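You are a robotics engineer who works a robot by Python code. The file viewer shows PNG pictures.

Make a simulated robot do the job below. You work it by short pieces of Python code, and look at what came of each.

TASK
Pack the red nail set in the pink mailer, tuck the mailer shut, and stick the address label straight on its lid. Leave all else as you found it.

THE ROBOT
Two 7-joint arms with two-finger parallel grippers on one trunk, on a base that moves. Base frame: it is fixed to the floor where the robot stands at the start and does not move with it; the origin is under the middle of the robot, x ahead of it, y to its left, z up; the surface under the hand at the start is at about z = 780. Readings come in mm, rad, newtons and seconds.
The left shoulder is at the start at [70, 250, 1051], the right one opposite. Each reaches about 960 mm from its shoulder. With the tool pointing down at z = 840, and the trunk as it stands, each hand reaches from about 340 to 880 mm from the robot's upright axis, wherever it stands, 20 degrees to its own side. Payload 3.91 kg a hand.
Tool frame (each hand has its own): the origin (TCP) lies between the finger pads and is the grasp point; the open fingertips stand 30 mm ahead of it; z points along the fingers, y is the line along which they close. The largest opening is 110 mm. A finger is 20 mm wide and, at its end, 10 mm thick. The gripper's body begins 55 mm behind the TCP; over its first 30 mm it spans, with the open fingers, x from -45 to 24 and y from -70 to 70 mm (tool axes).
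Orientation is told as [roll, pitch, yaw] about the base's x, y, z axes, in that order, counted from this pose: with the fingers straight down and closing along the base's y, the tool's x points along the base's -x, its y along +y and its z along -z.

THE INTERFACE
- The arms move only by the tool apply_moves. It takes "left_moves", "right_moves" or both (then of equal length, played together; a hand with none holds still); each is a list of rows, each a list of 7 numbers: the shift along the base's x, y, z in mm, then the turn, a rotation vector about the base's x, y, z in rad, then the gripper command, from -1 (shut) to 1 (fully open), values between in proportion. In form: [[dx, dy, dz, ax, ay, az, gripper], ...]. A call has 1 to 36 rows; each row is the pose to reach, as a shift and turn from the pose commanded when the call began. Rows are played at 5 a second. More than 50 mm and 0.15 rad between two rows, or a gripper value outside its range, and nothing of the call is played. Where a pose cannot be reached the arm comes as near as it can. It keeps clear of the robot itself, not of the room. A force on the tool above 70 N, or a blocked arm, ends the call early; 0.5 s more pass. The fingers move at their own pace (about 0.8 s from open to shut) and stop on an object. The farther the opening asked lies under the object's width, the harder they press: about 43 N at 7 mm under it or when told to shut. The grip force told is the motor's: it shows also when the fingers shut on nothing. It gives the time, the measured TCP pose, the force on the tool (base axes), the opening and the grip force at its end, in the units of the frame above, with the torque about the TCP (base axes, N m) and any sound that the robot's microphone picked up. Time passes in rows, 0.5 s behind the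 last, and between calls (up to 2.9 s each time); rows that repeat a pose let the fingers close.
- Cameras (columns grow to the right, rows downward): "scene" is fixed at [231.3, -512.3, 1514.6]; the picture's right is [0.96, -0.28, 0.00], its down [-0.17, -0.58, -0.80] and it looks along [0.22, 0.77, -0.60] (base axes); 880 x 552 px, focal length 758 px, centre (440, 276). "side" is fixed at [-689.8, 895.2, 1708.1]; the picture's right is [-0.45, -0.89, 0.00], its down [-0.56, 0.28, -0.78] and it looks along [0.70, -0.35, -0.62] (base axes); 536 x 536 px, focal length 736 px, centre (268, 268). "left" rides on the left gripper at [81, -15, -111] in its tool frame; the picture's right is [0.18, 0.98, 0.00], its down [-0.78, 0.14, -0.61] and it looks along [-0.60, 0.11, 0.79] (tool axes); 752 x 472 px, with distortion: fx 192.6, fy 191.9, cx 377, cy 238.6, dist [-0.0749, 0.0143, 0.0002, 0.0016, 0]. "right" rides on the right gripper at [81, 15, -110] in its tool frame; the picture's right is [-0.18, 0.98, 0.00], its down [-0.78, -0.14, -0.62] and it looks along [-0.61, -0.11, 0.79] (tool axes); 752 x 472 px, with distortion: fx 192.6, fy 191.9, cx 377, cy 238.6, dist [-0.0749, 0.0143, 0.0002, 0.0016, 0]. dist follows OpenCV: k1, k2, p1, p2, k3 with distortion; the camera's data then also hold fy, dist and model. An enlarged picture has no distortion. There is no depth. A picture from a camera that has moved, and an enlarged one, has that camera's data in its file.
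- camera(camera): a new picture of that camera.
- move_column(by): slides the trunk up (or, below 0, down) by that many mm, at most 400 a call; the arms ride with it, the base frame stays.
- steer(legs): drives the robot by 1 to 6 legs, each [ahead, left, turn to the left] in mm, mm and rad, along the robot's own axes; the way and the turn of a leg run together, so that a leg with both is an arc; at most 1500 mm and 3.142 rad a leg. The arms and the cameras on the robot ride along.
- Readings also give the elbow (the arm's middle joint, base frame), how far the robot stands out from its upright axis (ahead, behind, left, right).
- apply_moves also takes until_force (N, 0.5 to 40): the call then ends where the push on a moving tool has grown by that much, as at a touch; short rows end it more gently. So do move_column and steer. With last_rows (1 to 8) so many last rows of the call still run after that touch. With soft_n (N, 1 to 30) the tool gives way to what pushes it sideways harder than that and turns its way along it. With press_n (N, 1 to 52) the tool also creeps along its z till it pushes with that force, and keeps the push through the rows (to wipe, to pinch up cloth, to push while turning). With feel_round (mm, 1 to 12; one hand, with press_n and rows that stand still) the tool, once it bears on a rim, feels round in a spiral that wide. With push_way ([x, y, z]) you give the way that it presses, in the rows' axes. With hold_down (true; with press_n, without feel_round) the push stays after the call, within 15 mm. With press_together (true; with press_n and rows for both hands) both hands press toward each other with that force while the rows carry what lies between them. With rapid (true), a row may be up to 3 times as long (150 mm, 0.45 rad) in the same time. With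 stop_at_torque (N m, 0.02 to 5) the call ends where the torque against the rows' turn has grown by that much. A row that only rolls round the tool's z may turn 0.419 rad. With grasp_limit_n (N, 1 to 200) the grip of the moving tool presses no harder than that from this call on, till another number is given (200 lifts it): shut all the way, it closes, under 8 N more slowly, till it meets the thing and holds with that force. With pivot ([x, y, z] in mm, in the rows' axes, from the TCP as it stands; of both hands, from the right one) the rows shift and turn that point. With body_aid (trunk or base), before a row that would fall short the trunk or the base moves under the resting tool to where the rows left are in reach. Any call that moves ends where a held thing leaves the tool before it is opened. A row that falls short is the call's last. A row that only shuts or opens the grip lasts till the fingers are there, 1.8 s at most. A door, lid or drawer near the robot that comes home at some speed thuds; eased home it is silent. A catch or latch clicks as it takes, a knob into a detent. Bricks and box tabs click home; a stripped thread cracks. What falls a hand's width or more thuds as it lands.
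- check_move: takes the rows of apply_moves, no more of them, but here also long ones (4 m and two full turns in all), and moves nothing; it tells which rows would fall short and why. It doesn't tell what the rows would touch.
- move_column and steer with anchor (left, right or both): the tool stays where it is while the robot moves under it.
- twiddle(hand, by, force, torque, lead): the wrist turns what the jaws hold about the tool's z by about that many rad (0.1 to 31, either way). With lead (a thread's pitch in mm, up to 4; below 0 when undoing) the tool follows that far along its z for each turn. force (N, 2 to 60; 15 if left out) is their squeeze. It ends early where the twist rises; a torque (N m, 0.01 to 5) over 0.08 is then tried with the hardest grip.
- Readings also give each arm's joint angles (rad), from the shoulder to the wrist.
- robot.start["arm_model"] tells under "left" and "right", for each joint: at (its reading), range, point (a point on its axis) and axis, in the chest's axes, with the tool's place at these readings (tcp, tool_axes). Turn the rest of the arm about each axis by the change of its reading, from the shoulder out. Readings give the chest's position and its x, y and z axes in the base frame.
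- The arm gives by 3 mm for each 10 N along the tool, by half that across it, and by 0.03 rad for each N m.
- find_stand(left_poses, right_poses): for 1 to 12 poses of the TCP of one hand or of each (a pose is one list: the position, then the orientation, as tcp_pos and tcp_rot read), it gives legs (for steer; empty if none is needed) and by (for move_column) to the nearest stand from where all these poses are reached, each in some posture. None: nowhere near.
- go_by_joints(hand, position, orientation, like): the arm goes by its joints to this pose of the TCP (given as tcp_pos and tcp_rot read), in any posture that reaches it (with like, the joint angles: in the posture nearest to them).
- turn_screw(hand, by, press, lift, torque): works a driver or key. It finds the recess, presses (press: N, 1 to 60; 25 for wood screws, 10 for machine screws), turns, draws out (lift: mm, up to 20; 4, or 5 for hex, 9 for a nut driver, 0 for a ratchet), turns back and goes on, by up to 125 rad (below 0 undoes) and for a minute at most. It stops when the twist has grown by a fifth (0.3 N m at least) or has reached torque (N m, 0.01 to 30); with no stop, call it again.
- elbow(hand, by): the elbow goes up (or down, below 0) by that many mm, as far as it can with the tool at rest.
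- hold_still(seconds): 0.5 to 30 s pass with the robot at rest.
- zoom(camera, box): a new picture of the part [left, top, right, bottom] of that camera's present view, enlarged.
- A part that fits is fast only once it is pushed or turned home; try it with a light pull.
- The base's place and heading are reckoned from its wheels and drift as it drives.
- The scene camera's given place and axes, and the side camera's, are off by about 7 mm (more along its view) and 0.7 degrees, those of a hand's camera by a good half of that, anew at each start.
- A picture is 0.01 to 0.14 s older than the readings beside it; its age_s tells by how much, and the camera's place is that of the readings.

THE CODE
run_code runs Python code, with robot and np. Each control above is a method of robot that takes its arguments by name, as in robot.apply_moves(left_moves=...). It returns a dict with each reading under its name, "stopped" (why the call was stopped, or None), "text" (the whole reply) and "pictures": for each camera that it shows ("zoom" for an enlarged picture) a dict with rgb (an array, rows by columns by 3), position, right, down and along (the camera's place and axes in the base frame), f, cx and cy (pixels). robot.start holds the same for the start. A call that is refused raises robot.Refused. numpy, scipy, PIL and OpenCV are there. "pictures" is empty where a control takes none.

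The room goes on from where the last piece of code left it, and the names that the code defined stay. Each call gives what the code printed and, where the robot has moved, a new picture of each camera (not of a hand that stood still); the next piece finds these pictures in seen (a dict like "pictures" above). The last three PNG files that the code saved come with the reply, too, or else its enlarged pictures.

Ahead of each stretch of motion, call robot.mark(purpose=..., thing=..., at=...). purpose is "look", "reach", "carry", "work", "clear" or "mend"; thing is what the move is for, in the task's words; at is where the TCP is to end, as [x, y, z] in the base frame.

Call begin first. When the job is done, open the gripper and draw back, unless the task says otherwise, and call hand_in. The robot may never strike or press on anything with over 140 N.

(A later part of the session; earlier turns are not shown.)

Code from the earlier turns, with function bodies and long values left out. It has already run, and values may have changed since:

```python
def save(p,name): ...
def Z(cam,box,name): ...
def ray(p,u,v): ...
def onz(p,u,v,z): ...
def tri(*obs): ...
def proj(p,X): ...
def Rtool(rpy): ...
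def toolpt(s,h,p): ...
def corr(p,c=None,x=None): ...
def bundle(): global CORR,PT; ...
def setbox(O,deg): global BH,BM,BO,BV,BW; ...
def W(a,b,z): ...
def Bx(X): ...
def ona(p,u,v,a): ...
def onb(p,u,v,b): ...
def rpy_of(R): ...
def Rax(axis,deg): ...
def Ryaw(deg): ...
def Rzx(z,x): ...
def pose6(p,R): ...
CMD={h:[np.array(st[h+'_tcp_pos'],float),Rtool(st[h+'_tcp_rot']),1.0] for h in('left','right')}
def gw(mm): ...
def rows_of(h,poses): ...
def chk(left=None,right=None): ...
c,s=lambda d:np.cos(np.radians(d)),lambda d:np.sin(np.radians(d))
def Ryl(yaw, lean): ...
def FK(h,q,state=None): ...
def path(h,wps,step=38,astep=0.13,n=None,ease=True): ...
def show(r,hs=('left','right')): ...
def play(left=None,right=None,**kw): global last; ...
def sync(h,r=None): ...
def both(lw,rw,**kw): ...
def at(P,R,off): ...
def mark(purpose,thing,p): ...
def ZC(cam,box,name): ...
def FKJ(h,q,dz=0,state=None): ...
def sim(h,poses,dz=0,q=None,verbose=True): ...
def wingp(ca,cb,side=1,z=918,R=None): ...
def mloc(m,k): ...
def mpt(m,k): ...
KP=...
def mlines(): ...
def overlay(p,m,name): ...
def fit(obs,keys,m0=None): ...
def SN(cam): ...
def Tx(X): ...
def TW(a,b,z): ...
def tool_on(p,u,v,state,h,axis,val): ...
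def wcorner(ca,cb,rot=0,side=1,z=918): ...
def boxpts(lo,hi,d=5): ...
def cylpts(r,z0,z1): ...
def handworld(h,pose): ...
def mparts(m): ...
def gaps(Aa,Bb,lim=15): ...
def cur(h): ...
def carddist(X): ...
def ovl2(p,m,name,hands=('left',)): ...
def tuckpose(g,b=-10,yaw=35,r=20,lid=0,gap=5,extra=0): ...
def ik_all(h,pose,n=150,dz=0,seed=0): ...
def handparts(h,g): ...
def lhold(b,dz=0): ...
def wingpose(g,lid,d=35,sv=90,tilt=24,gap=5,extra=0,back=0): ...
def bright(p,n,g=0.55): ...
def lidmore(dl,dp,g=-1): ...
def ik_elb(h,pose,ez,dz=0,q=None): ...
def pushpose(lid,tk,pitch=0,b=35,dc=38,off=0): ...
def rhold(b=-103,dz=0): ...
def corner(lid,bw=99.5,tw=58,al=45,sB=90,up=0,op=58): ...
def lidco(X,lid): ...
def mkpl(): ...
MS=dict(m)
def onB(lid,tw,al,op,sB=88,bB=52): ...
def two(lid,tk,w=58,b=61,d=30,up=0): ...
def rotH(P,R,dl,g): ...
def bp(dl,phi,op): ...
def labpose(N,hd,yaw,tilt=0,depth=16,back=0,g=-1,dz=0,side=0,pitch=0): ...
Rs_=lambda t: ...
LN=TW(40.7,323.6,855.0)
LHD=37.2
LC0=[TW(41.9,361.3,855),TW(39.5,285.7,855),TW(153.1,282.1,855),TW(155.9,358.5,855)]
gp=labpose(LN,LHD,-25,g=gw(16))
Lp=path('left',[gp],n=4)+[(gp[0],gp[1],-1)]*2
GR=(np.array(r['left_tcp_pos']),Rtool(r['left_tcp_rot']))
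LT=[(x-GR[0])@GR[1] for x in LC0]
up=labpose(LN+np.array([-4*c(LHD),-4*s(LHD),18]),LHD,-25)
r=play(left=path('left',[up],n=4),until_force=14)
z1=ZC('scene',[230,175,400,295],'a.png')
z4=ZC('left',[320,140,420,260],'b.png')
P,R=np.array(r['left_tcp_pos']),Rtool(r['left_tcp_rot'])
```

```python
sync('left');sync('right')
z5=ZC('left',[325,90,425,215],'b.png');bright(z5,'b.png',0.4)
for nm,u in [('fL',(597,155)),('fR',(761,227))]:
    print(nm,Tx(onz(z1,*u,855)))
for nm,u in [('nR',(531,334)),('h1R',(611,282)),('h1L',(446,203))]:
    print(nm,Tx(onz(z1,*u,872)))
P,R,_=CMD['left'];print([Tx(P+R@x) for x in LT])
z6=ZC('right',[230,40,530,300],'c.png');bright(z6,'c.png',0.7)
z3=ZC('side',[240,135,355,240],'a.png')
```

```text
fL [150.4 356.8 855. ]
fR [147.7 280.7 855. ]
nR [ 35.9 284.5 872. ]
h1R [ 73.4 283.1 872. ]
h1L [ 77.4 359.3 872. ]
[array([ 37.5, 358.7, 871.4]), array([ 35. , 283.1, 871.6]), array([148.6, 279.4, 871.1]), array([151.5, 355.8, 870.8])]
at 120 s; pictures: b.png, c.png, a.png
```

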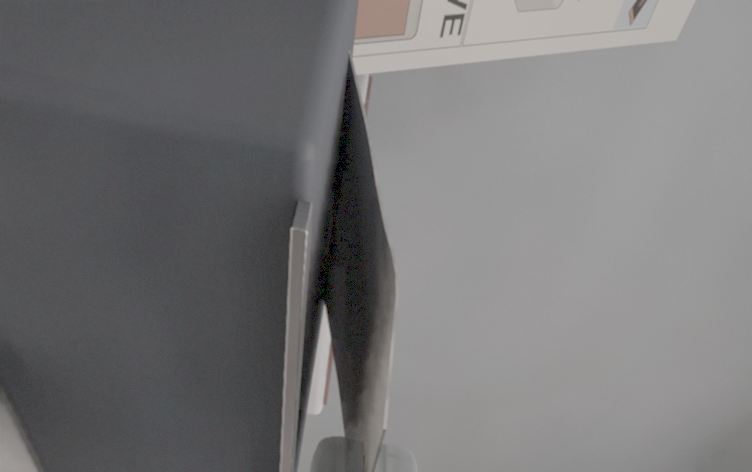

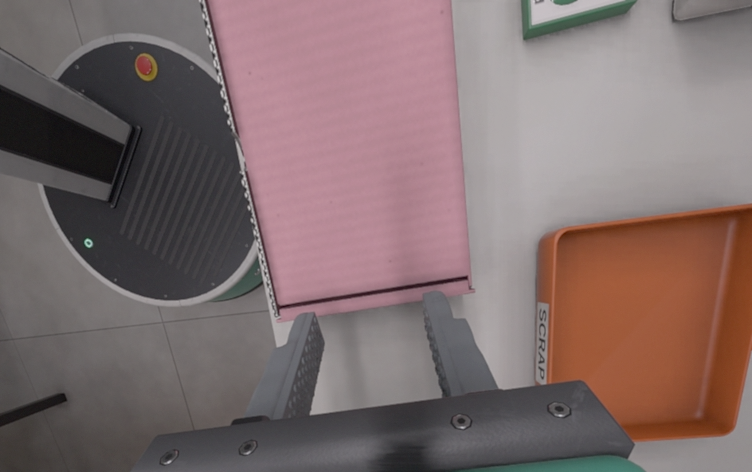

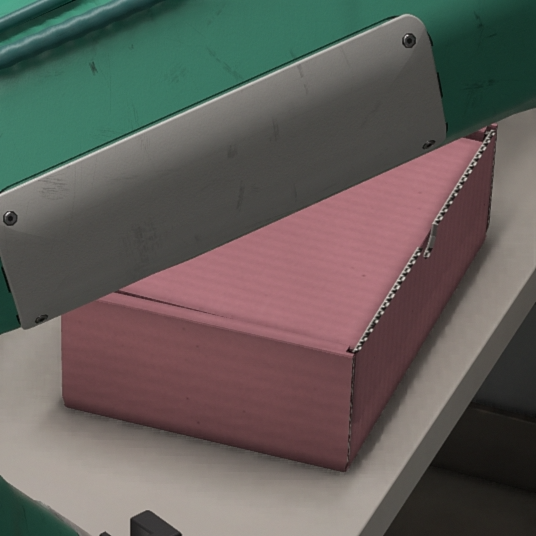

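```python
setbox((475.3,145.2),41.5);MS.update(x=475.3,y=145.2,h=41.5)
MP=mparts(dict(MS,lid=90,tk=90,wl=90,wr=90))
l1=labpose(TW(31,312,900),37.2,-25);l2=labpose(TW(20,260,910),38,-25);l3=labpose(TW(5,155,908),39.5,-25)
l4=labpose(W(14,-14,893),41.5,-25);l5=labpose(W(14,-14,862),41.5,-25,tilt=8)
LA=path('left',[l1,l2,l3]);print(len(LA))
RV=Ryaw(41.5);print(BM.T@RV)
rr=(W(109,-14,938),RV,gw(22))
RA=path('right',[rr]);print(len(RA))
chk(left=path('left',[l1,l2,l3,l4,l5]));chk(right=RA+[(W(109,-14,874),RV,gw(22)),(W(33,-14,870),RV,gw(22))])
ql=sim('left',[l1,l2,l3,l4,l5,labpose(W(-30,-14,868),41.5,-25,tilt=8)])
qr=sim('right',[RA[6],rr,(W(109,-14,874),RV,0),(W(33,-14,870),RV,0)])
print(gaps(handworld('left',l5),MP,15),gaps(handworld('left',l5),handworld('right',(W(109,-14,874),RV,gw(22))),60),gaps(handworld('left',l4),handworld('right',rr),60))
```

```text
7
[[-1.  0.  0.]
 [-0.  1.  0.]
 [ 0.  0. -1.]]
14
every row is in reach
every row is in reach
  tcp [ 55.7 338.2 900. ] err 0 0.0 q [0.45, 1.41, -1.94, 2.21, -1.32, -1.7, 0.79] elbow [  47.5  622.2 1175.7] wrist [-109.9  431.3  900. ]
  tcp [ 42.2 286.6 910. ] err 0 0.0 q [0.45, 1.32, -1.88, 2.27, -1.26, -1.72, 0.64] elbow [  54.6  602.9 1142.8] wrist [-124.8  377.3  909.9]
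  tcp [ 22.1 182.1 908. ] err 0 0.0 q [0.47, 1.05, -1.74, 2.26, -1.14, -1.77, 0.37] elbow [  61.   535.9 1057.6] wrist [-147.2  268.4  907.9]
  tcp [  2.8  -1.3 893. ] err 0 0.0 q [0.51, 0.58, -1.52, 1.99, -1.0, -1.73, 0.12] elbow [ 28.6 386.4 952.7] wrist [-169.4   79.   892.9]
  tcp [  2.9  -1.3 863.6] err 0 0.0 q [0.47, 0.58, -1.47, 1.97, -0.9, -1.68, 0.18] elbow [ 18.4 394.2 945.1] wrist [-167.6   79.   887.5]
  tcp [-41.1  -1.3 869.6] err 0 0.0 q [0.42, 0.51, -1.48, 2.0, -0.98, -1.74, 0.12] elbow [ -5.  384.8 926.1] wrist [-211.6   79.   893.5]
  tcp [ 90.9 -66.2 936.7] err 0 0.0 q [1.43, -0.11, -1.73, 1.04, -1.4, 1.37, -1.97] elbow [-230.4 -238.9 1195.8] wrist [ 106.  -102.  1122.6]
  tcp [109. -14. 938.] err 0 0.0 q [1.46, -0.24, -1.79, 1.05, -1.57, 1.35, -2.56] elbow [-204.6 -194.7 1207.3] wrist [ 109.   -14.  1127.9]
  tcp [109. -14. 874.] err 0 0.0 q [1.36, -0.27, -1.83, 0.97, -1.63, 1.29, -2.6] elbow [-205.3 -180.4 1168.1] wrist [ 109.   -14.  1063.9]
  tcp [ 33. -14. 870.] err 0 0.0 q [1.38, -0.09, -1.86, 1.34, -1.7, 1.27, -2.38] elbow [-236.7 -241.4 1173.1] wrist [  33.   -14.  1059.9]
[(4.4, 'f-', 'lid'), (4.8, 'f-', 'tuck'), (5.2, 'f-', 'front')] [] []
at 120 s; pictures: scene, side
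```

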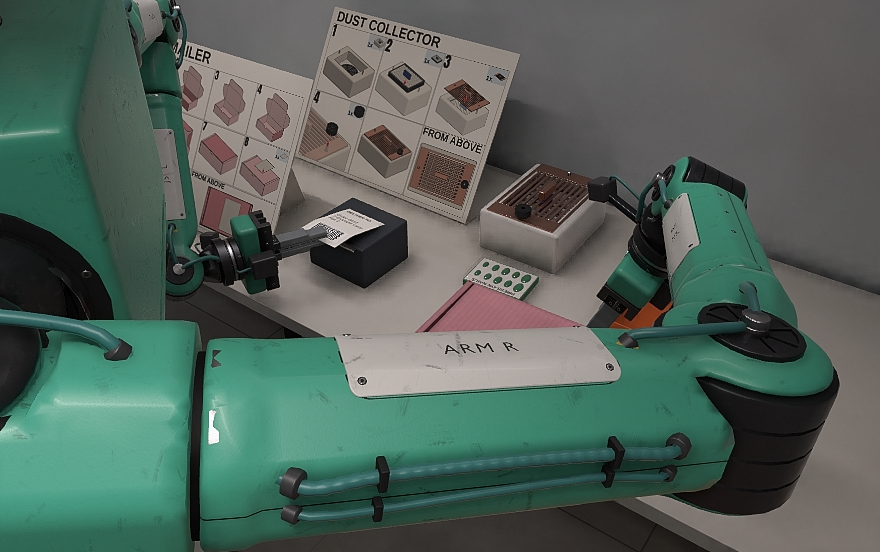

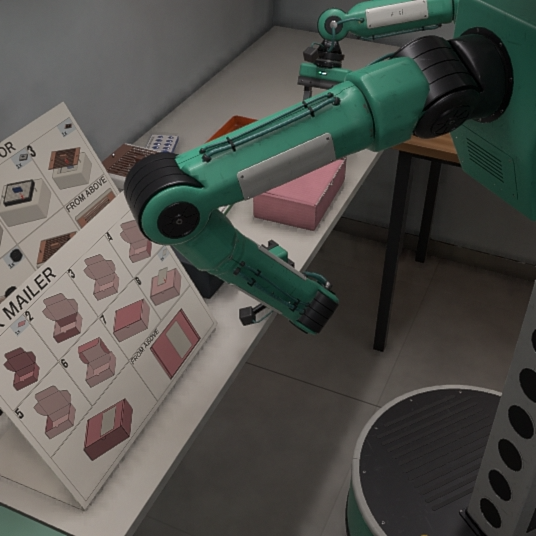

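```python
mark('carry','address label',l3[0])
r=play(left=LA,right=RA[:7])
print(Tx(r['left_elbow']),carddist(np.array(r['left_elbow'])))
P,R=np.array(r['left_tcp_pos']),Rtool(r['left_tcp_rot'])
u=proj(SN('scene'),P+R@[15,-10,55])[0]
z1=ZC('scene',[int(u[0]-80),int(u[1]-50),int(u[0]+80),int(u[1]+50)],'a.png')
z5=ZC('left',[290,80,430,230],'b.png');bright(z5,'b.png',0.5)
print(proj(z1,[P+R@x for x in LT]))
```

```text
t 121.5 stopped: None
  left box [ 22.9 181.5 909.3] cmd [ 22.1 182.1 908. ] rot err 0.5 F(box) [ 0.1  0.2 -0.6] M [-0.03, 0.0, 0.0] w 0.2 gf 40.9 q [0.569, 1.04, -1.847, 2.281, -1.121, -1.813, 0.38]
  right box [ 92.  -67.2 937.7] cmd [ 90.9 -66.2 936.7] rot err 0.2 F(box) [ 0.1  0.4 -0.1] M [0.02, -0.01, 0.02] w 36.4 gf 0.1 q [1.442, -0.098, -1.735, 1.068, -1.407, 1.365, -1.96]
   left joints allow a turn about the tool's z of [3.491, -2.618]
   right joints allow a turn about the tool's z of [5.061, -1.047]
[  31.1  510.4 1062.4] 141.6285593547837
[[216.3 282.7]
 [461.4 391.1]
 [727.8 177. ]
 [489.4  81.1]]
at 121 s; pictures: scene, right, left, side, a.png, b.png
```

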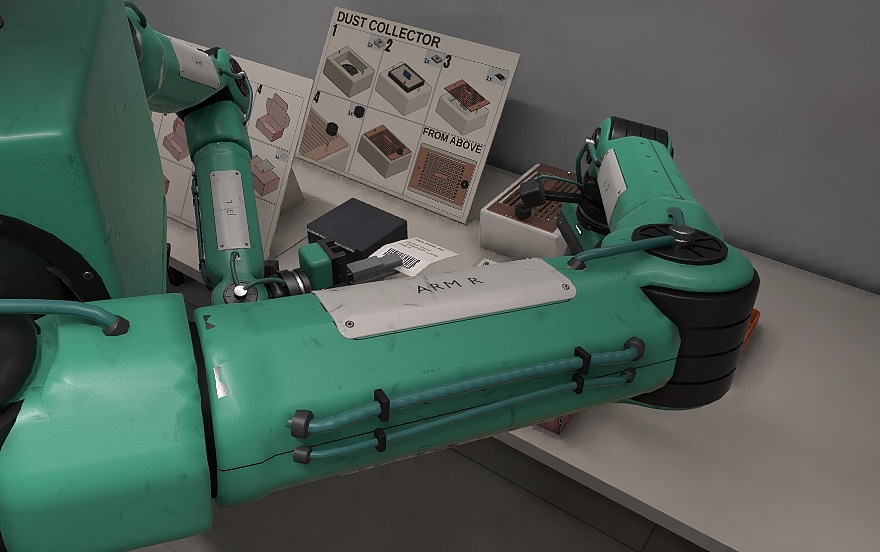

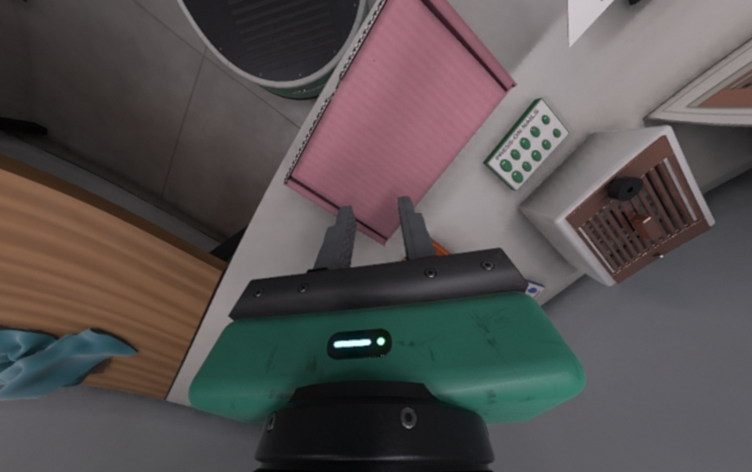

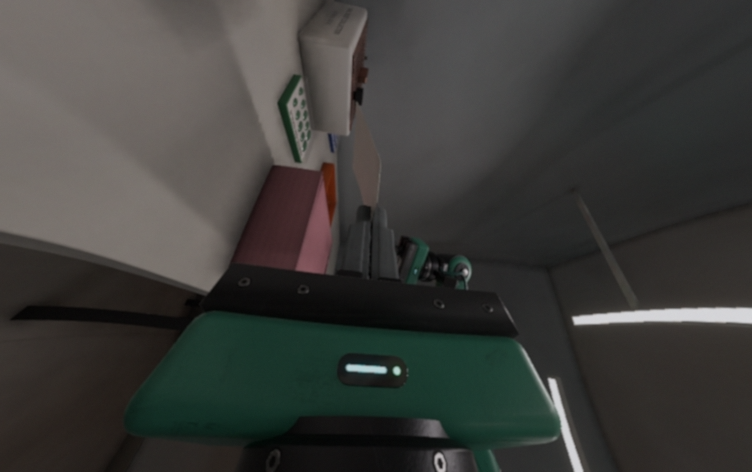

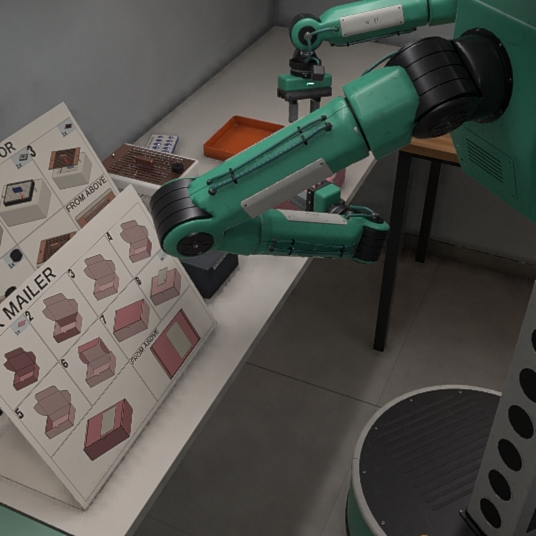

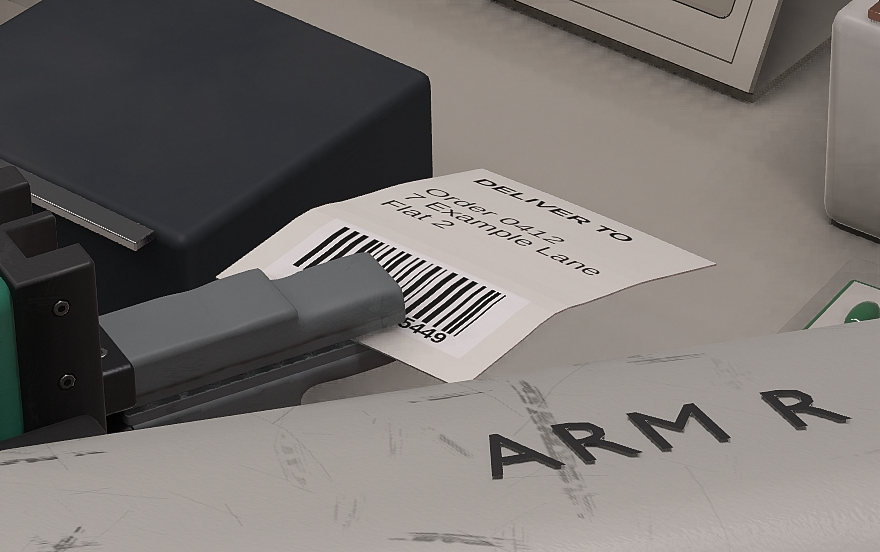

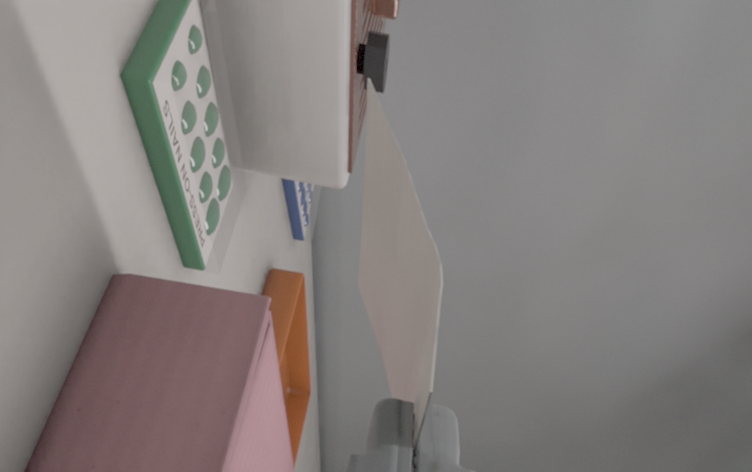

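```python
pr=SN('right')
for nm,obs in [('fL',[(z1,481,168),(z5,368,77)]),('fR',[(z1,716,264),(z5,358,285),(pr,569.5,47)]),('h1L',[(z1,322,204),(z5,442,268)]),('nL',[(z1,216,276),(z5,433,391)])]:
    X,e=tri(*obs);print(nm,Bx(X),(X-P)@R,e)
z6=ZC('right',[260,0,540,260],'c.png');bright(z6,'c.png',0.7)
print(proj(z6,[mpt(MS,KP[k]) for k in('FR','BR','BL','nL','nR')]))
ql=sim('left',[labpose(W(14,70,900),41,-25),l4,l5]);print(carddist(FKJ('left',ql,0)[2][3]),Tx(FKJ('left',ql,0)[2][3]))
```

```text
fL [142.6 201.3 883.8] [ 72.4 -24.9  97.5] [0.2, 0.2]
fR [140.  124.9 884.1] [  3.3 -24.3 130.2] [1.1, 1.0, 1.5]
h1L [ 73.  202.  911.3] [41.2  2.2 35.1] [0.8, 0.8]
nL [ 33.8 206.1 911.3] [26.9  2.  -1.6] [0.4, 0.4]
[[177.3 339.2]
 [347.3 443.3]
 [577.8 156.7]
 [272.  149.6]
 [251.  192.8]]
  tcp [  2.9  82.8 900. ] err 0 0.0 q [0.54, 0.77, -1.68, 2.15, -1.04, -1.82, 0.21] elbow [ 56.6 443.7 993.2] wrist [-168.6  164.6  899.9]
  tcp [  2.8  -1.3 893. ] err 0 0.0 q [0.55, 0.58, -1.56, 1.99, -0.98, -1.76, 0.13] elbow [ 37.1 379.6 958.3] wrist [-169.4   79.   892.9]
  tcp [  2.9  -1.3 863.6] err 0 0.0 q [0.5, 0.58, -1.51, 1.98, -0.88, -1.7, 0.2] elbow [ 26.6 388.3 950. ] wrist [-167.6   79.   887.5]
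139.16581214184941 [-11.2 373.7 950. ]
at 121 s; pictures: c.png
```

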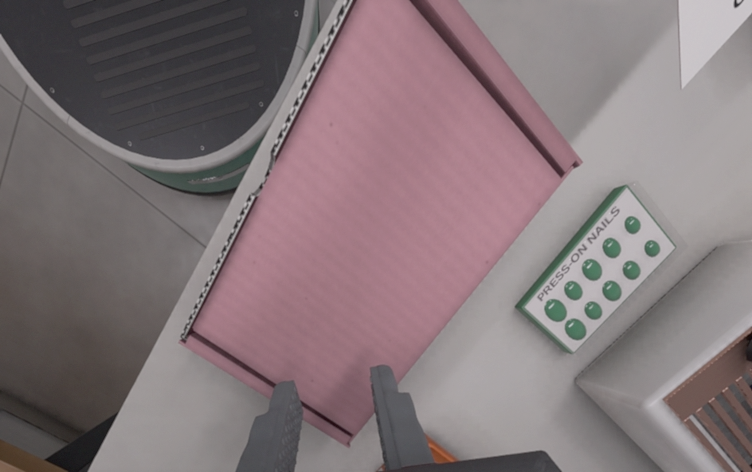

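```python
m=fit([(z6,180,342,'FR'),(z6,349,448,'BR'),(z6,582,163,'BL'),(z6,273,153,'nL'),(z6,252,197,'nR')],['x','y','h'])
lm=labpose(W(20,85,903),40.6,-25);l4=labpose(W(14,-14,884),41.5,-25)
LB=path('left',[lm,l4],n=8);RB=path('right',[rr],n=8);print(len(LB),len(RB))
mark('carry','address label',l4[0])
r=play(left=LB,right=RB)
print(Tx(r['left_elbow']),carddist(np.array(r['left_elbow'])))
z6=ZC('right',[200,20,520,260],'a.png');bright(z6,'a.png',0.8)
z5=ZC('left',[270,70,440,270],'b.png');bright(z5,'b.png',0.5)
z3=ZC('side',[240,125,365,240],'c.png')
```

```text
{'x': 477.8, 'y': 146.1, 'h': 41.3, 'lid': 31.6, 'wl': 102.9, 'wr': 86.9, 'tk': 48.8} [0.3 1.6 1.7 1.4 1.1]
8 8
t 123.5 stopped: None
  left box [  2.   -1.9 882.7] cmd [  2.8  -1.3 884. ] rot err 0.4 F(box) [ 0.7  0.2 -0.5] M [-0.01, -0.02, 0.0] w 0.2 gf 40.8 q [0.527, 0.581, -1.55, 1.981, -1.002, -1.749, 0.14]
  right box [108.5 -15.5 938.2] cmd [109. -14. 938.] rot err 0.2 F(box) [-0.4  0.3  0.2] M [-0.03, -0.04, -0.02] w 23.3 gf 0.2 q [1.482, -0.229, -1.799, 1.086, -1.555, 1.346, -2.546]
   left joints allow a turn about the tool's z of [3.316, -2.967]
   right joints allow a turn about the tool's z of [5.585, -0.349]
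[ -5.3 371.  954.2] 138.10213628120047
at 123 s; pictures: scene, right, left, side, a.png, b.png, c.png
```

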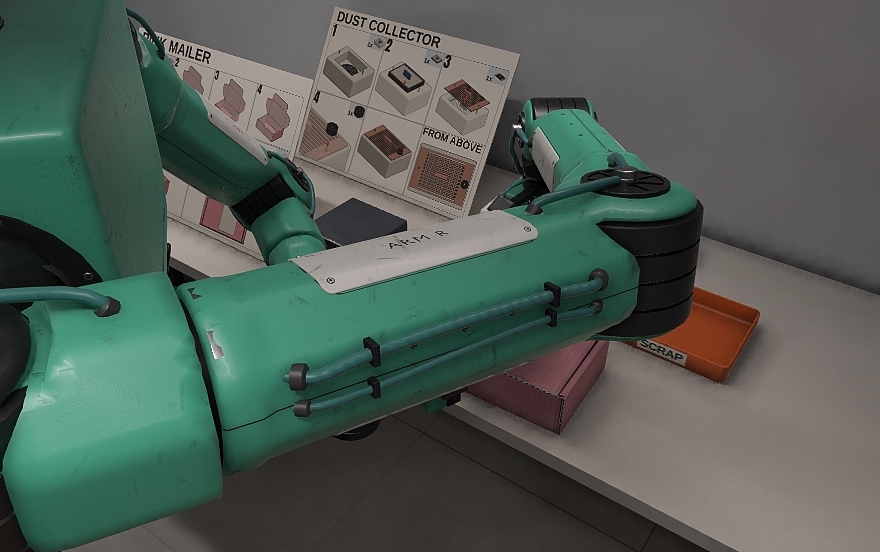

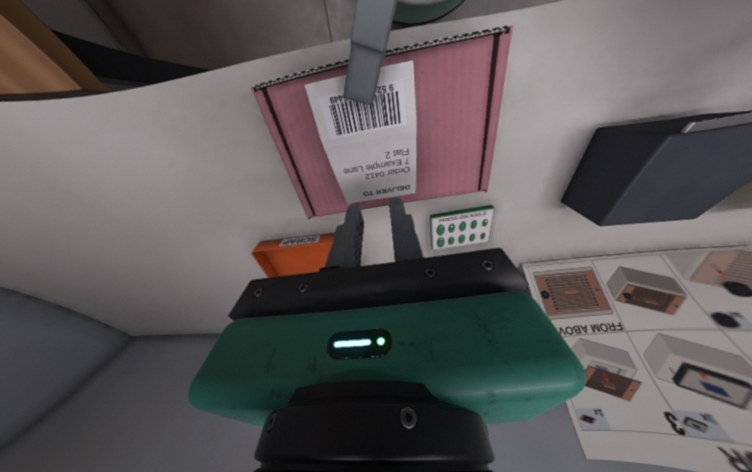

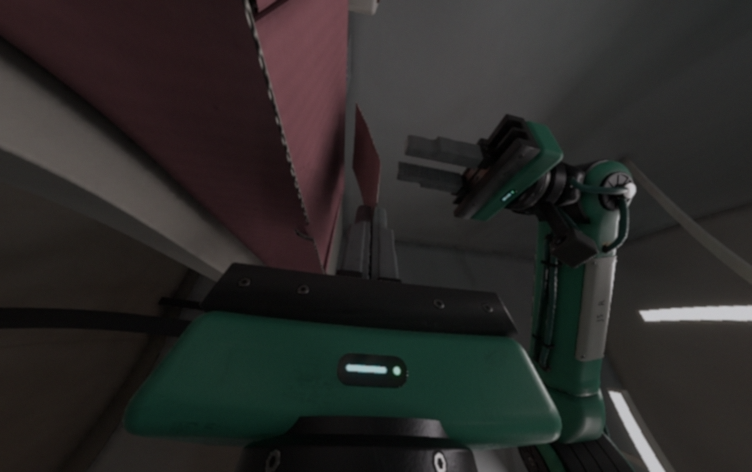

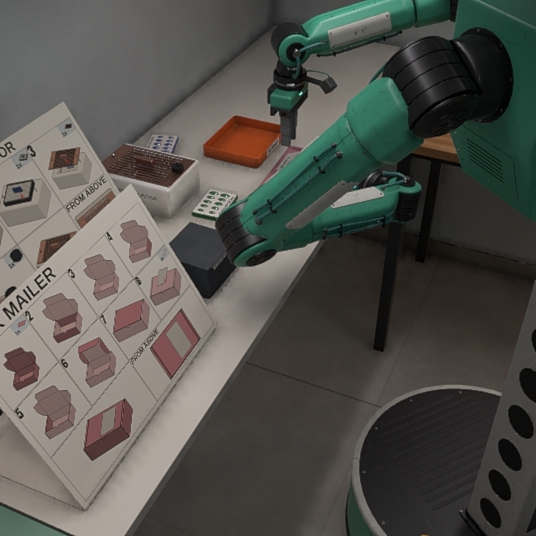

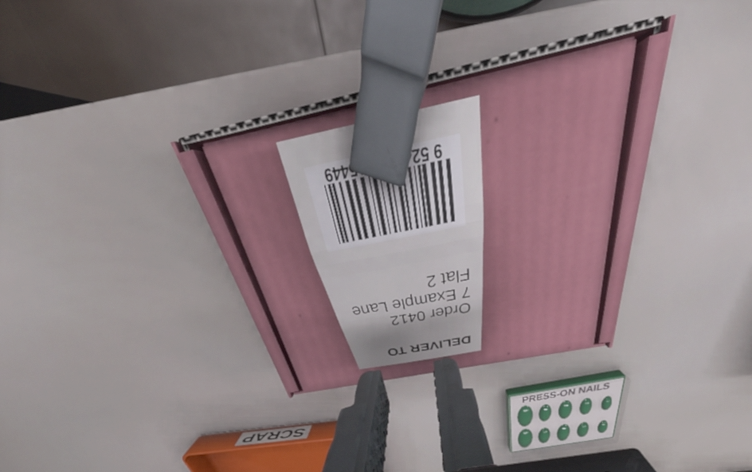

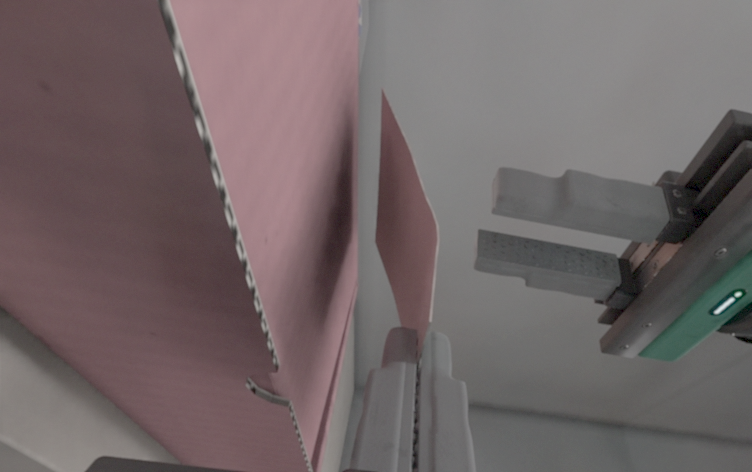

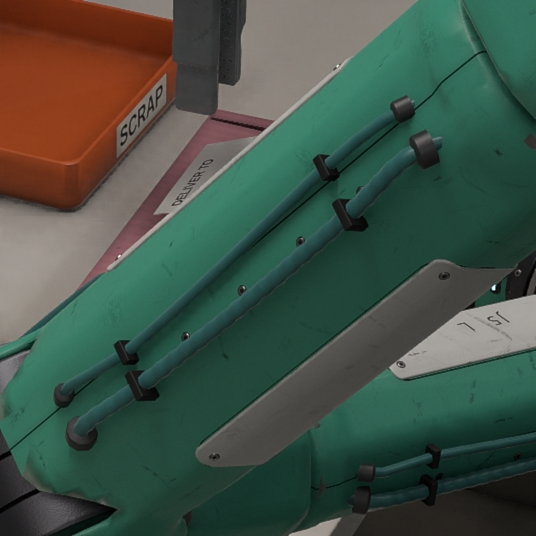

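```python
for nm,u,zz in [('FR',(171,142),845),('FL',(675,15),845),('BR',(290,398),845),('BL',(613,348),845),('lidFR',(203,150),841),('lidFL',(636,39),841),('lidBR',(301,392),846),('lidBL',(595,345),846),('nR',(276,142),883.5),('nL',(480,95),883.5),('fR',(359,369),858),('fL',(482,350),858),('h1R',(311,255),883.5),('h1L',(484,222),883.5)]:
    print(nm,Bx(onz(z6,*u,zz)))
for nm,obs in [('fL',[(z6,482,350),(z5,382,89),(z3,154,213)]),('fR',[(z6,359,369),(z5,375,241),(z3,207,143)]),('nL',[(z6,480,95),(z5,431,322)]),('h1L',[(z6,484,222),(z5,439,231)])]:
    X,e=tri(*obs);print(nm,Bx(X),e)
# wall top and lid heights from the left camera
def ona(p,u,v,a):
    o,d=ray(p,u,v);o=(o-BO)@BM;d=d@BM;return o+d*(a-o[0])/d[0]
for u,a in[((172,10),2),((222,185),2),((270,335),2),((358,100),140),((357,200),140)]: print(ona(z5,*u,a))
```

```text
FR [   1.3 -106.5  845. ]
FL [  1.7 110.5 845. ]
BR [ 141.8 -107.2  845. ]
BL [142.9 111.7 845. ]
lidFR [  6.1 -95.4 841. ]
lidFL [  5.2  98.7 841. ]
lidBR [137.9 -97.2 846. ]
lidBL [138.2  99.5 846. ]
nR [ 13.6 -47.9 883.5]
nL [ 14.4  27.7 883.5]
fR [122.1 -49.5 858. ]
fL [123.  27. 858.]
h1R [ 52.1 -48.6 883.5]
h1L [ 53.   27.2 883.5]
fL [122.5  24.8 856.5] [2.6, 3.0, 0.6]
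fR [121.9 -51.4 856.6] [1.7, 2.2, 0.7]
nL [ 12.7  26.5 883.3] [2.0, 2.0]
h1L [ 51.   24.8 883.9] [3.0, 3.0]
[  2.   87.6 842.6]
[  2.   64.3 842.1]
[  2.   21.1 842.4]
[140.    6.  843.7]
[140.  -45.1 843.5]
at 123 s; pictures: none, as the robot has not moved
```

```python
HD=42.1
lt=labpose(W(19,-15,871.5),HD,-25);l5=labpose(W(17,-15,863),HD,-25,tilt=8)
print(gaps(handworld('left',l5),MP,15))
r1=(W(109,-10.5,892),RV,gw(22))
mark('carry','address label',l5[0])
LB=path('left',[lt,l5],n=6);RB=path('right',[(W(109,-12,918),RV,gw(22)),r1],n=6)
r=play(left=LB,right=RB)
z6=ZC('right',[190,20,550,290],'a.png');bright(z6,'a.png',0.8)
z5=ZC('left',[300,70,450,250],'b.png');bright(z5,'b.png',0.5)
```

```text
[(5.5, 'f-', 'lid'), (6.2, 'f-', 'tuck'), (6.6, 'f-', 'front')]
t 125.1 stopped: None
  left box [  5.6  -1.5 864. ] cmd [  5.8  -2.4 864.6] rot err 0.4 F(box) [-0.6  0.4 -0.7] M [0.03, -0.01, -0.02] w 0.2 gf 40.8 q [0.497, 0.583, -1.499, 1.986, -0.888, -1.707, 0.188]
  right box [109.  -10.6 893.2] cmd [109.  -10.5 892. ] rot err 0.1 F(box) [ 0.1  0.  -0.6] M [-0.02, 0.03, 0.0] w 23.3 gf 0.1 q [1.412, -0.257, -1.84, 1.019, -1.588, 1.297, -2.566]
   left joints allow a turn about the tool's z of [3.491, -3.142]
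   right joints allow a turn about the tool's z of [5.585, -0.349]
at 125 s; pictures: scene, right, left, side, a.png, b.png
```

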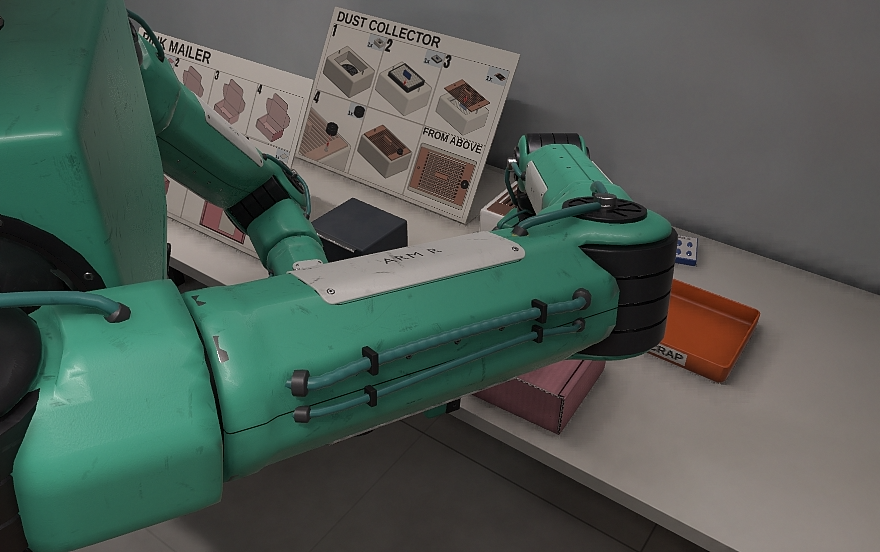

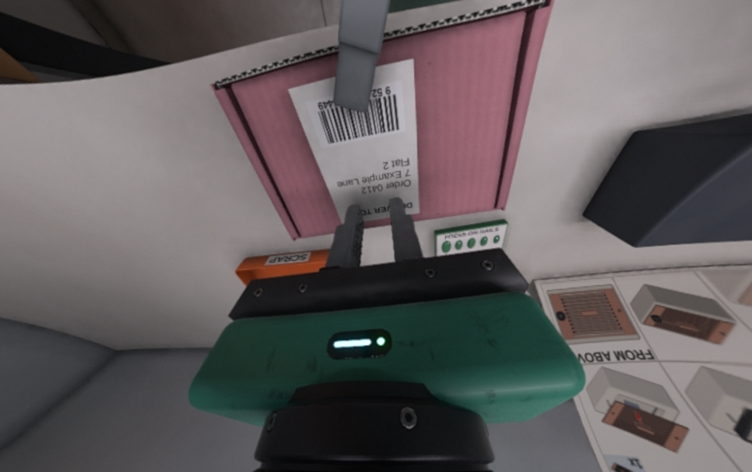

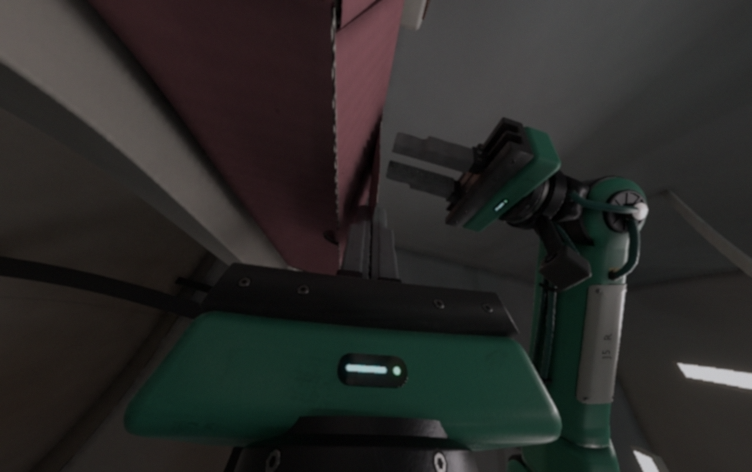

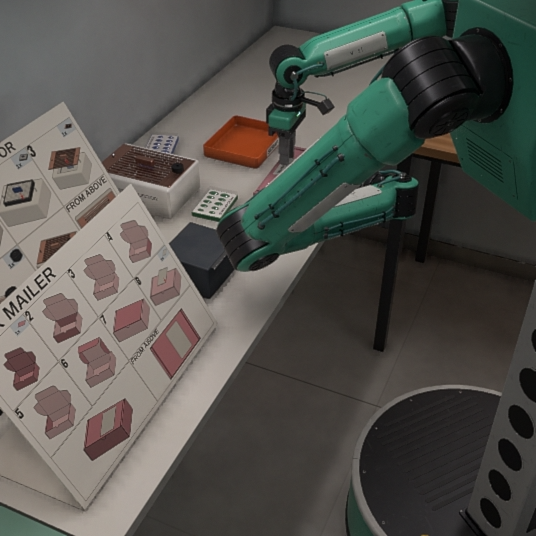

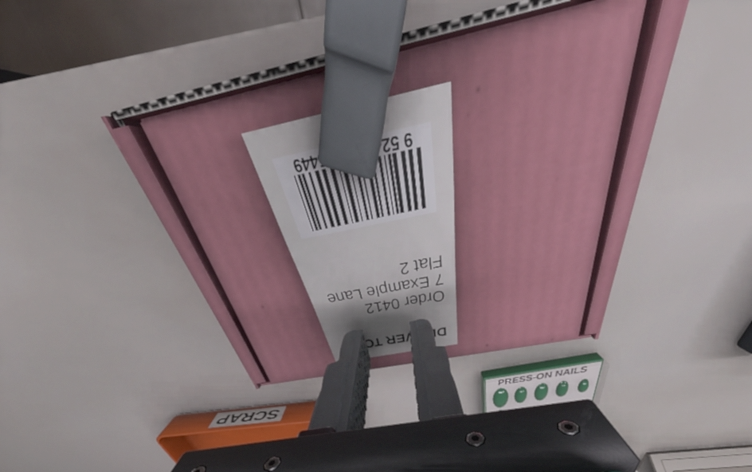

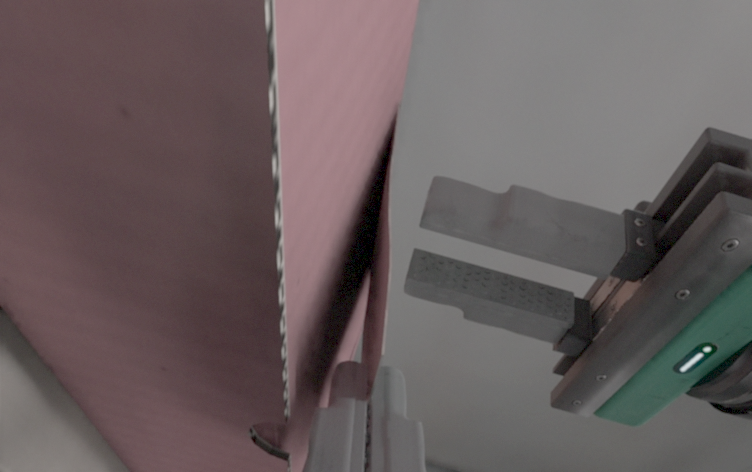

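```python
Q={nm:Bx(onz(z6,*u,zz)) for nm,u,zz in [('FR',(102,118),845),('BR',(256,389),845),('BL',(598,339),845),('nR',(241,133),863),('nL',(451,82),863),('fR',(334,361),845),('fL',(457,344),845)]}
print(Q)
ang=lambda p,q: np.degrees(np.arctan2(Q[q][1]-Q[p][1],Q[q][0]-Q[p][0]))
print(ang('FR','BR'),ang('BR','BL')-90,'label',ang('nR','fR'),ang('nL','fL'),ang('nR','nL')-90)
if abs(ang('nR','fR')+ang('nL','fL'))/2<1.2:
    r2=(W(110,-10.5,867),RV,gw(22))
    mark('work','address label',W(110,-10.5,873))
    r=play(right=[(W(110,-10.5,z),RV,gw(22)) for z in(887,882,878,875.5,873.5,871.5,869.5,867.5)],until_force=6)
    z6=ZC('right',[190,20,550,290],'a.png');bright(z6,'a.png',0.8)
    z5=ZC('left',[300,70,450,250],'b.png');bright(z5,'b.png',0.5)
```

```text
{'FR': array([   1.8, -106.6,  845. ]), 'BR': array([ 141.7, -108.3,  845. ]), 'BL': array([143.2, 110.7, 845. ]), 'nR': array([ 17.8, -48. , 863. ]), 'nL': array([ 18.2,  27.4, 863. ]), 'fR': array([129.5, -49.8, 845. ]), 'fL': array([131.2,  27.2, 845. ])}
-0.6787820229345547 -0.39082319636732166 label -0.9245434960826059 -0.10904696122088217 -0.31584170799825984
t 126.9 stopped: stopped in row 7 (right hand): the force on the tool changed by as much as was asked; the commanded pose now lies on the row's line, as far along as the tool got
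  right box [112.1 -10.1 875.9] cmd [112.1 -10.1 875.9] rot err 0.0 F(box) [ 0.1 -0.8  0.6] M [-0.03, 0.03, 0.0] w 23.3 gf 0.0 q [1.384, -0.271, -1.854, 0.983, -1.599, 1.278, -2.581]
   right joints allow a turn about the tool's z of [5.585, -0.349]
   stopped in row 7 (right hand) the force on the tool changed by as much as was asked; the commanded pose now lies on the row's line, as far along as the tool got
at 127 s; pictures: scene, right, side, a.png, b.png
```

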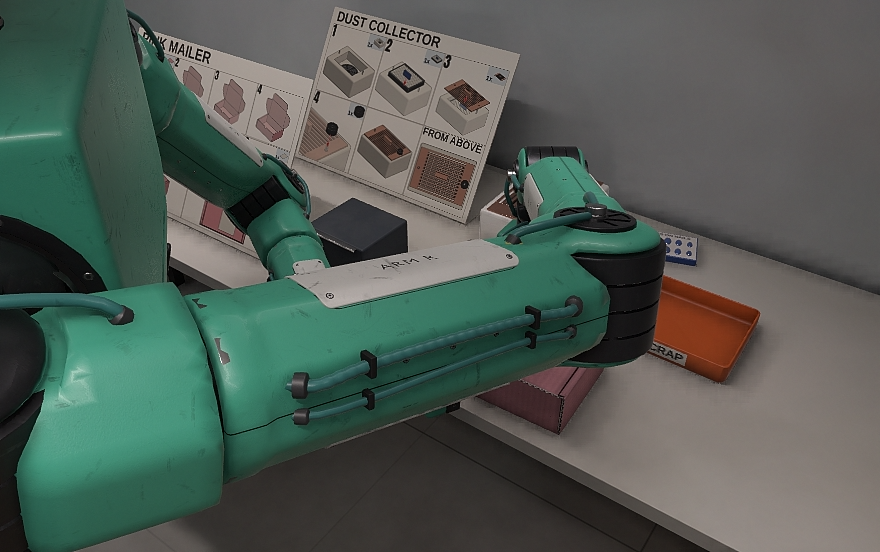

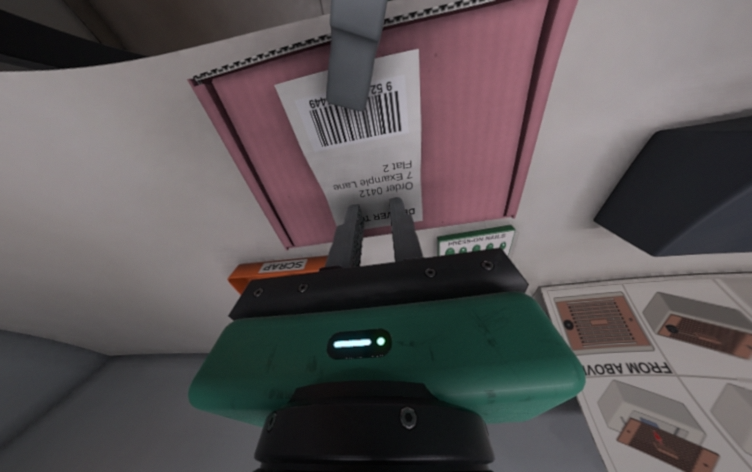

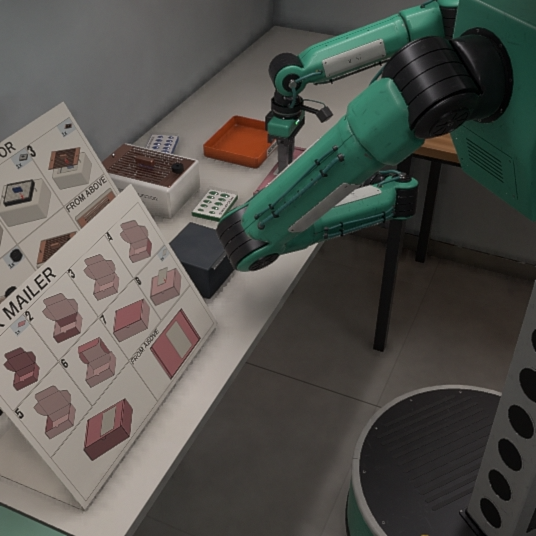

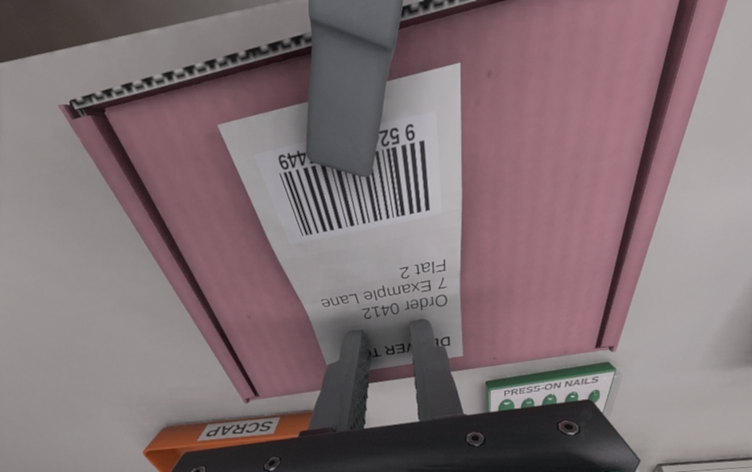

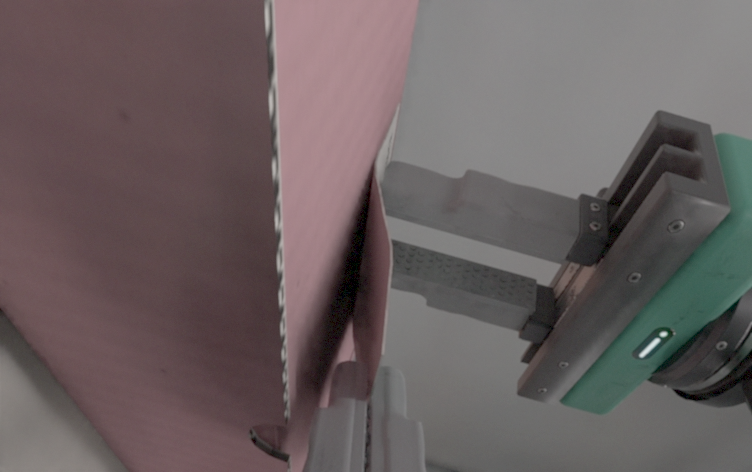

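```python
mark('work','address label',CMD['right'][0])
r=play(right=[tuple(CMD['right'])]*3,press_n=12,hold_down=True)
if not r['stopped']:
    lo=labpose(W(17,-15,866),HD,-25,tilt=8,g=gw(13))
    lw=[labpose(W(a,-15,z),HD,-25,tilt=8,g=gw(13)) for a,z in((13,866.5),(4,867),(-8,868),(-24,870),(-42,872),(-50,873))]
    mark('clear','address label',lw[-1][0])
    r=play(left=[lo,lo]+lw)
    show(r,('right',))
z6=ZC('right',[190,20,550,290],'a.png');bright(z6,'a.png',0.8)
z5=ZC('left',[290,70,450,270],'b.png');bright(z5,'b.png',0.5)
```

```text
t 127.6 stopped: None
  right box [111.1 -10.4 875.2] cmd [111.1 -10.4 875.2] rot err 0.0 F(box) [-0.3 -2.  12.8] M [0.07, -0.08, -0.02] w 22.9 gf 0.1 q [1.382, -0.271, -1.855, 0.986, -1.604, 1.272, -2.58]
   left_mean force [1.85, 1.16, -0.82]
   right_mean force [0.69, -0.92, 8.25]
   right_still pressing with 12
   right joints allow a turn about the tool's z of [5.585, -0.349]
t 130.2 stopped: None
  left box [-60.5  -1.6 874.3] cmd [-61.2  -2.4 874.6] rot err 0.4 F(box) [ 0.   0.9 -0.1] M [-0.04, 0.04, 0.0] w 13.0 gf 0.1 q [0.346, 0.476, -1.436, 2.023, -1.042, -1.744, 0.054]
   right_still pressing with 12
   left joints allow a turn about the tool's z of [3.142, -3.142]
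t 130.2 stopped: None
  right box [111.1 -10.4 875.2] cmd [111.1 -10.4 875.2] rot err 0.2 F(box) [ 0.3 -0.7 11.5] M [0.08, -0.12, -0.01] w 22.9 gf 0.1 q [1.382, -0.271, -1.855, 0.984, -1.604, 1.271, -2.58]
   right_still pressing with 12
   left joints allow a turn about the tool's z of [3.142, -3.142]
at 130 s; pictures: scene, left, side, a.png, b.png
```

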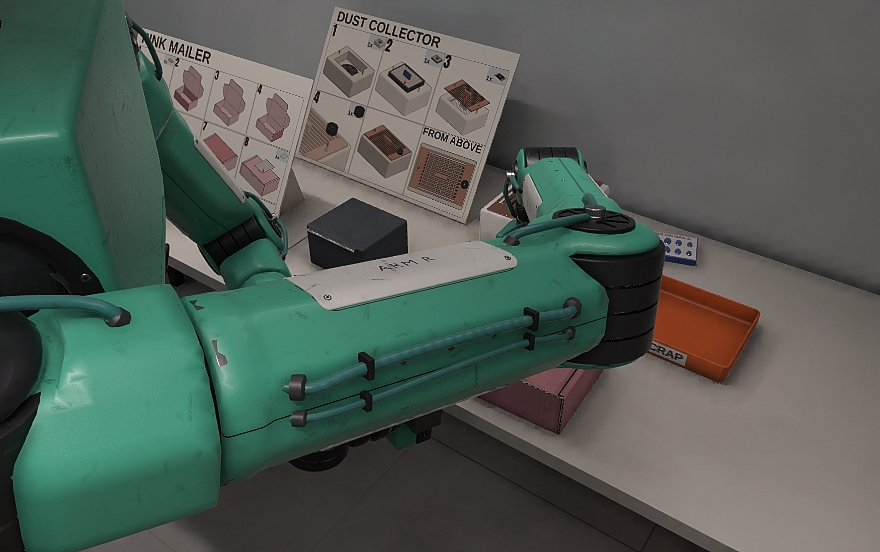

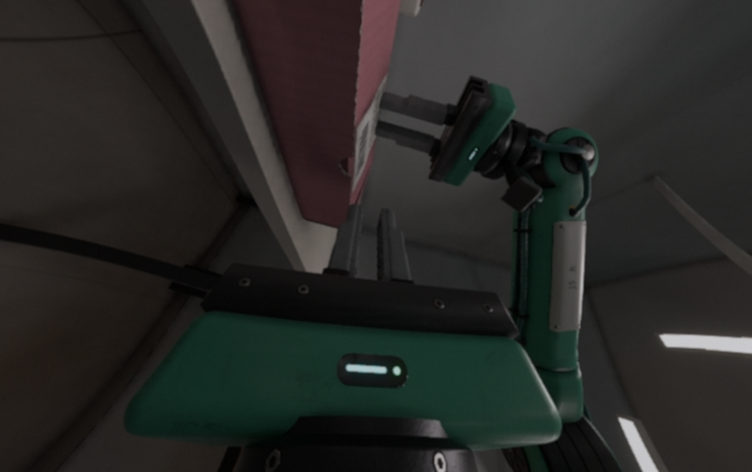

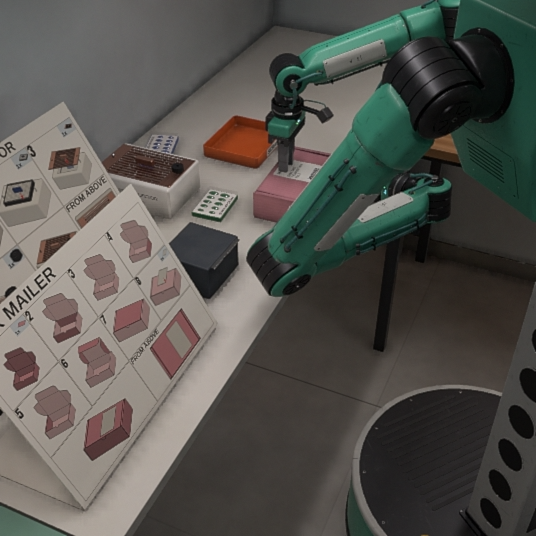

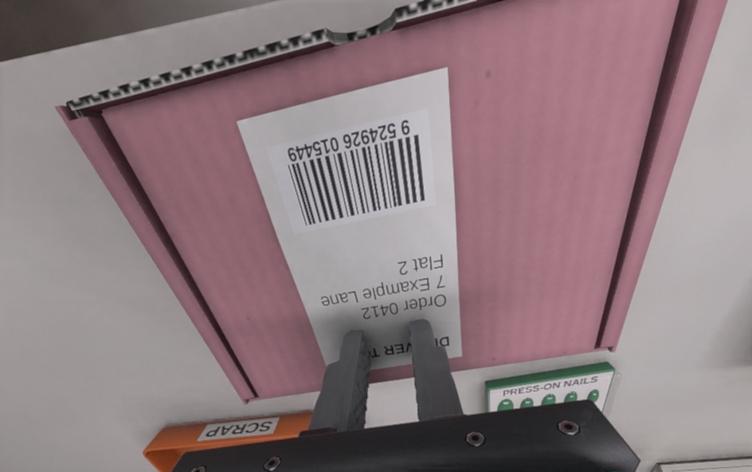

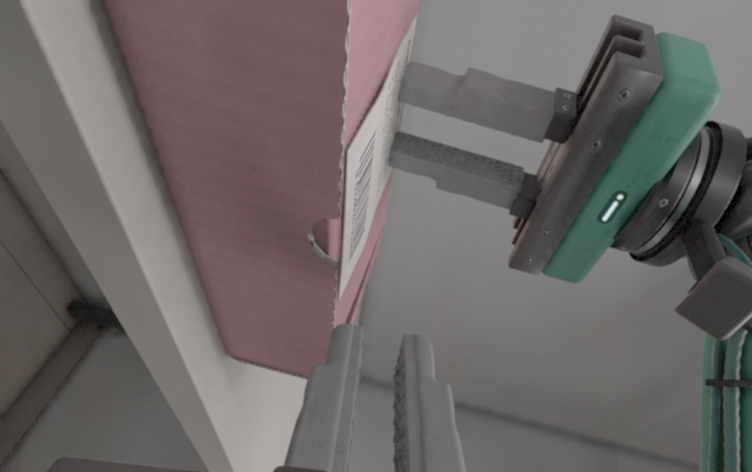

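```python
g=gw(22)
mark('work','address label',W(73,-10.5,873))
r=play(right=[(W(a,-10.5,z),RV,g) for a,z in((111,885),(104,891),(84,891),(73,887),(73,883))])
sync('right')
p=(W(73,-10.5,CMD['right'][0][2]),RV,g)
r=play(right=[p]*5,press_n=10)
z6=ZC('right',[190,40,550,310],'a.png');bright(z6,'a.png',0.8)
z5=ZC('left',[320,60,420,210],'b.png');bright(z5,'b.png',0.5)
```

```text
t 131.5 stopped: None
  right box [ 72.3 -11.1 877.3] cmd [ 73.  -10.5 883. ] rot err 0.5 F(box) [ 0.8 -0.9 -0.6] M [0.02, 0.04, 0.03] w 23.1 gf 0.1 q [1.408, -0.18, -1.868, 1.185, -1.621, 1.269, -2.468]
   right joints allow a turn about the tool's z of [5.411, -0.524]
t 132.7 stopped: None
  right box [ 73.9 -10.6 874.9] cmd [ 73.9 -10.6 874.9] rot err 0.0 F(box) [-2.4 -1.2 10. ] M [0.02, -0.06, -0.06] w 22.6 gf 0.0 q [1.403, -0.182, -1.873, 1.183, -1.634, 1.253, -2.464]
   left_mean force [0.23, -0.19, -0.43]
   right_mean force [-0.01, -1.93, 9.37]
   right joints allow a turn about the tool's z of [5.76, -0.524]
at 133 s; pictures: scene, right, side, a.png, b.png
```

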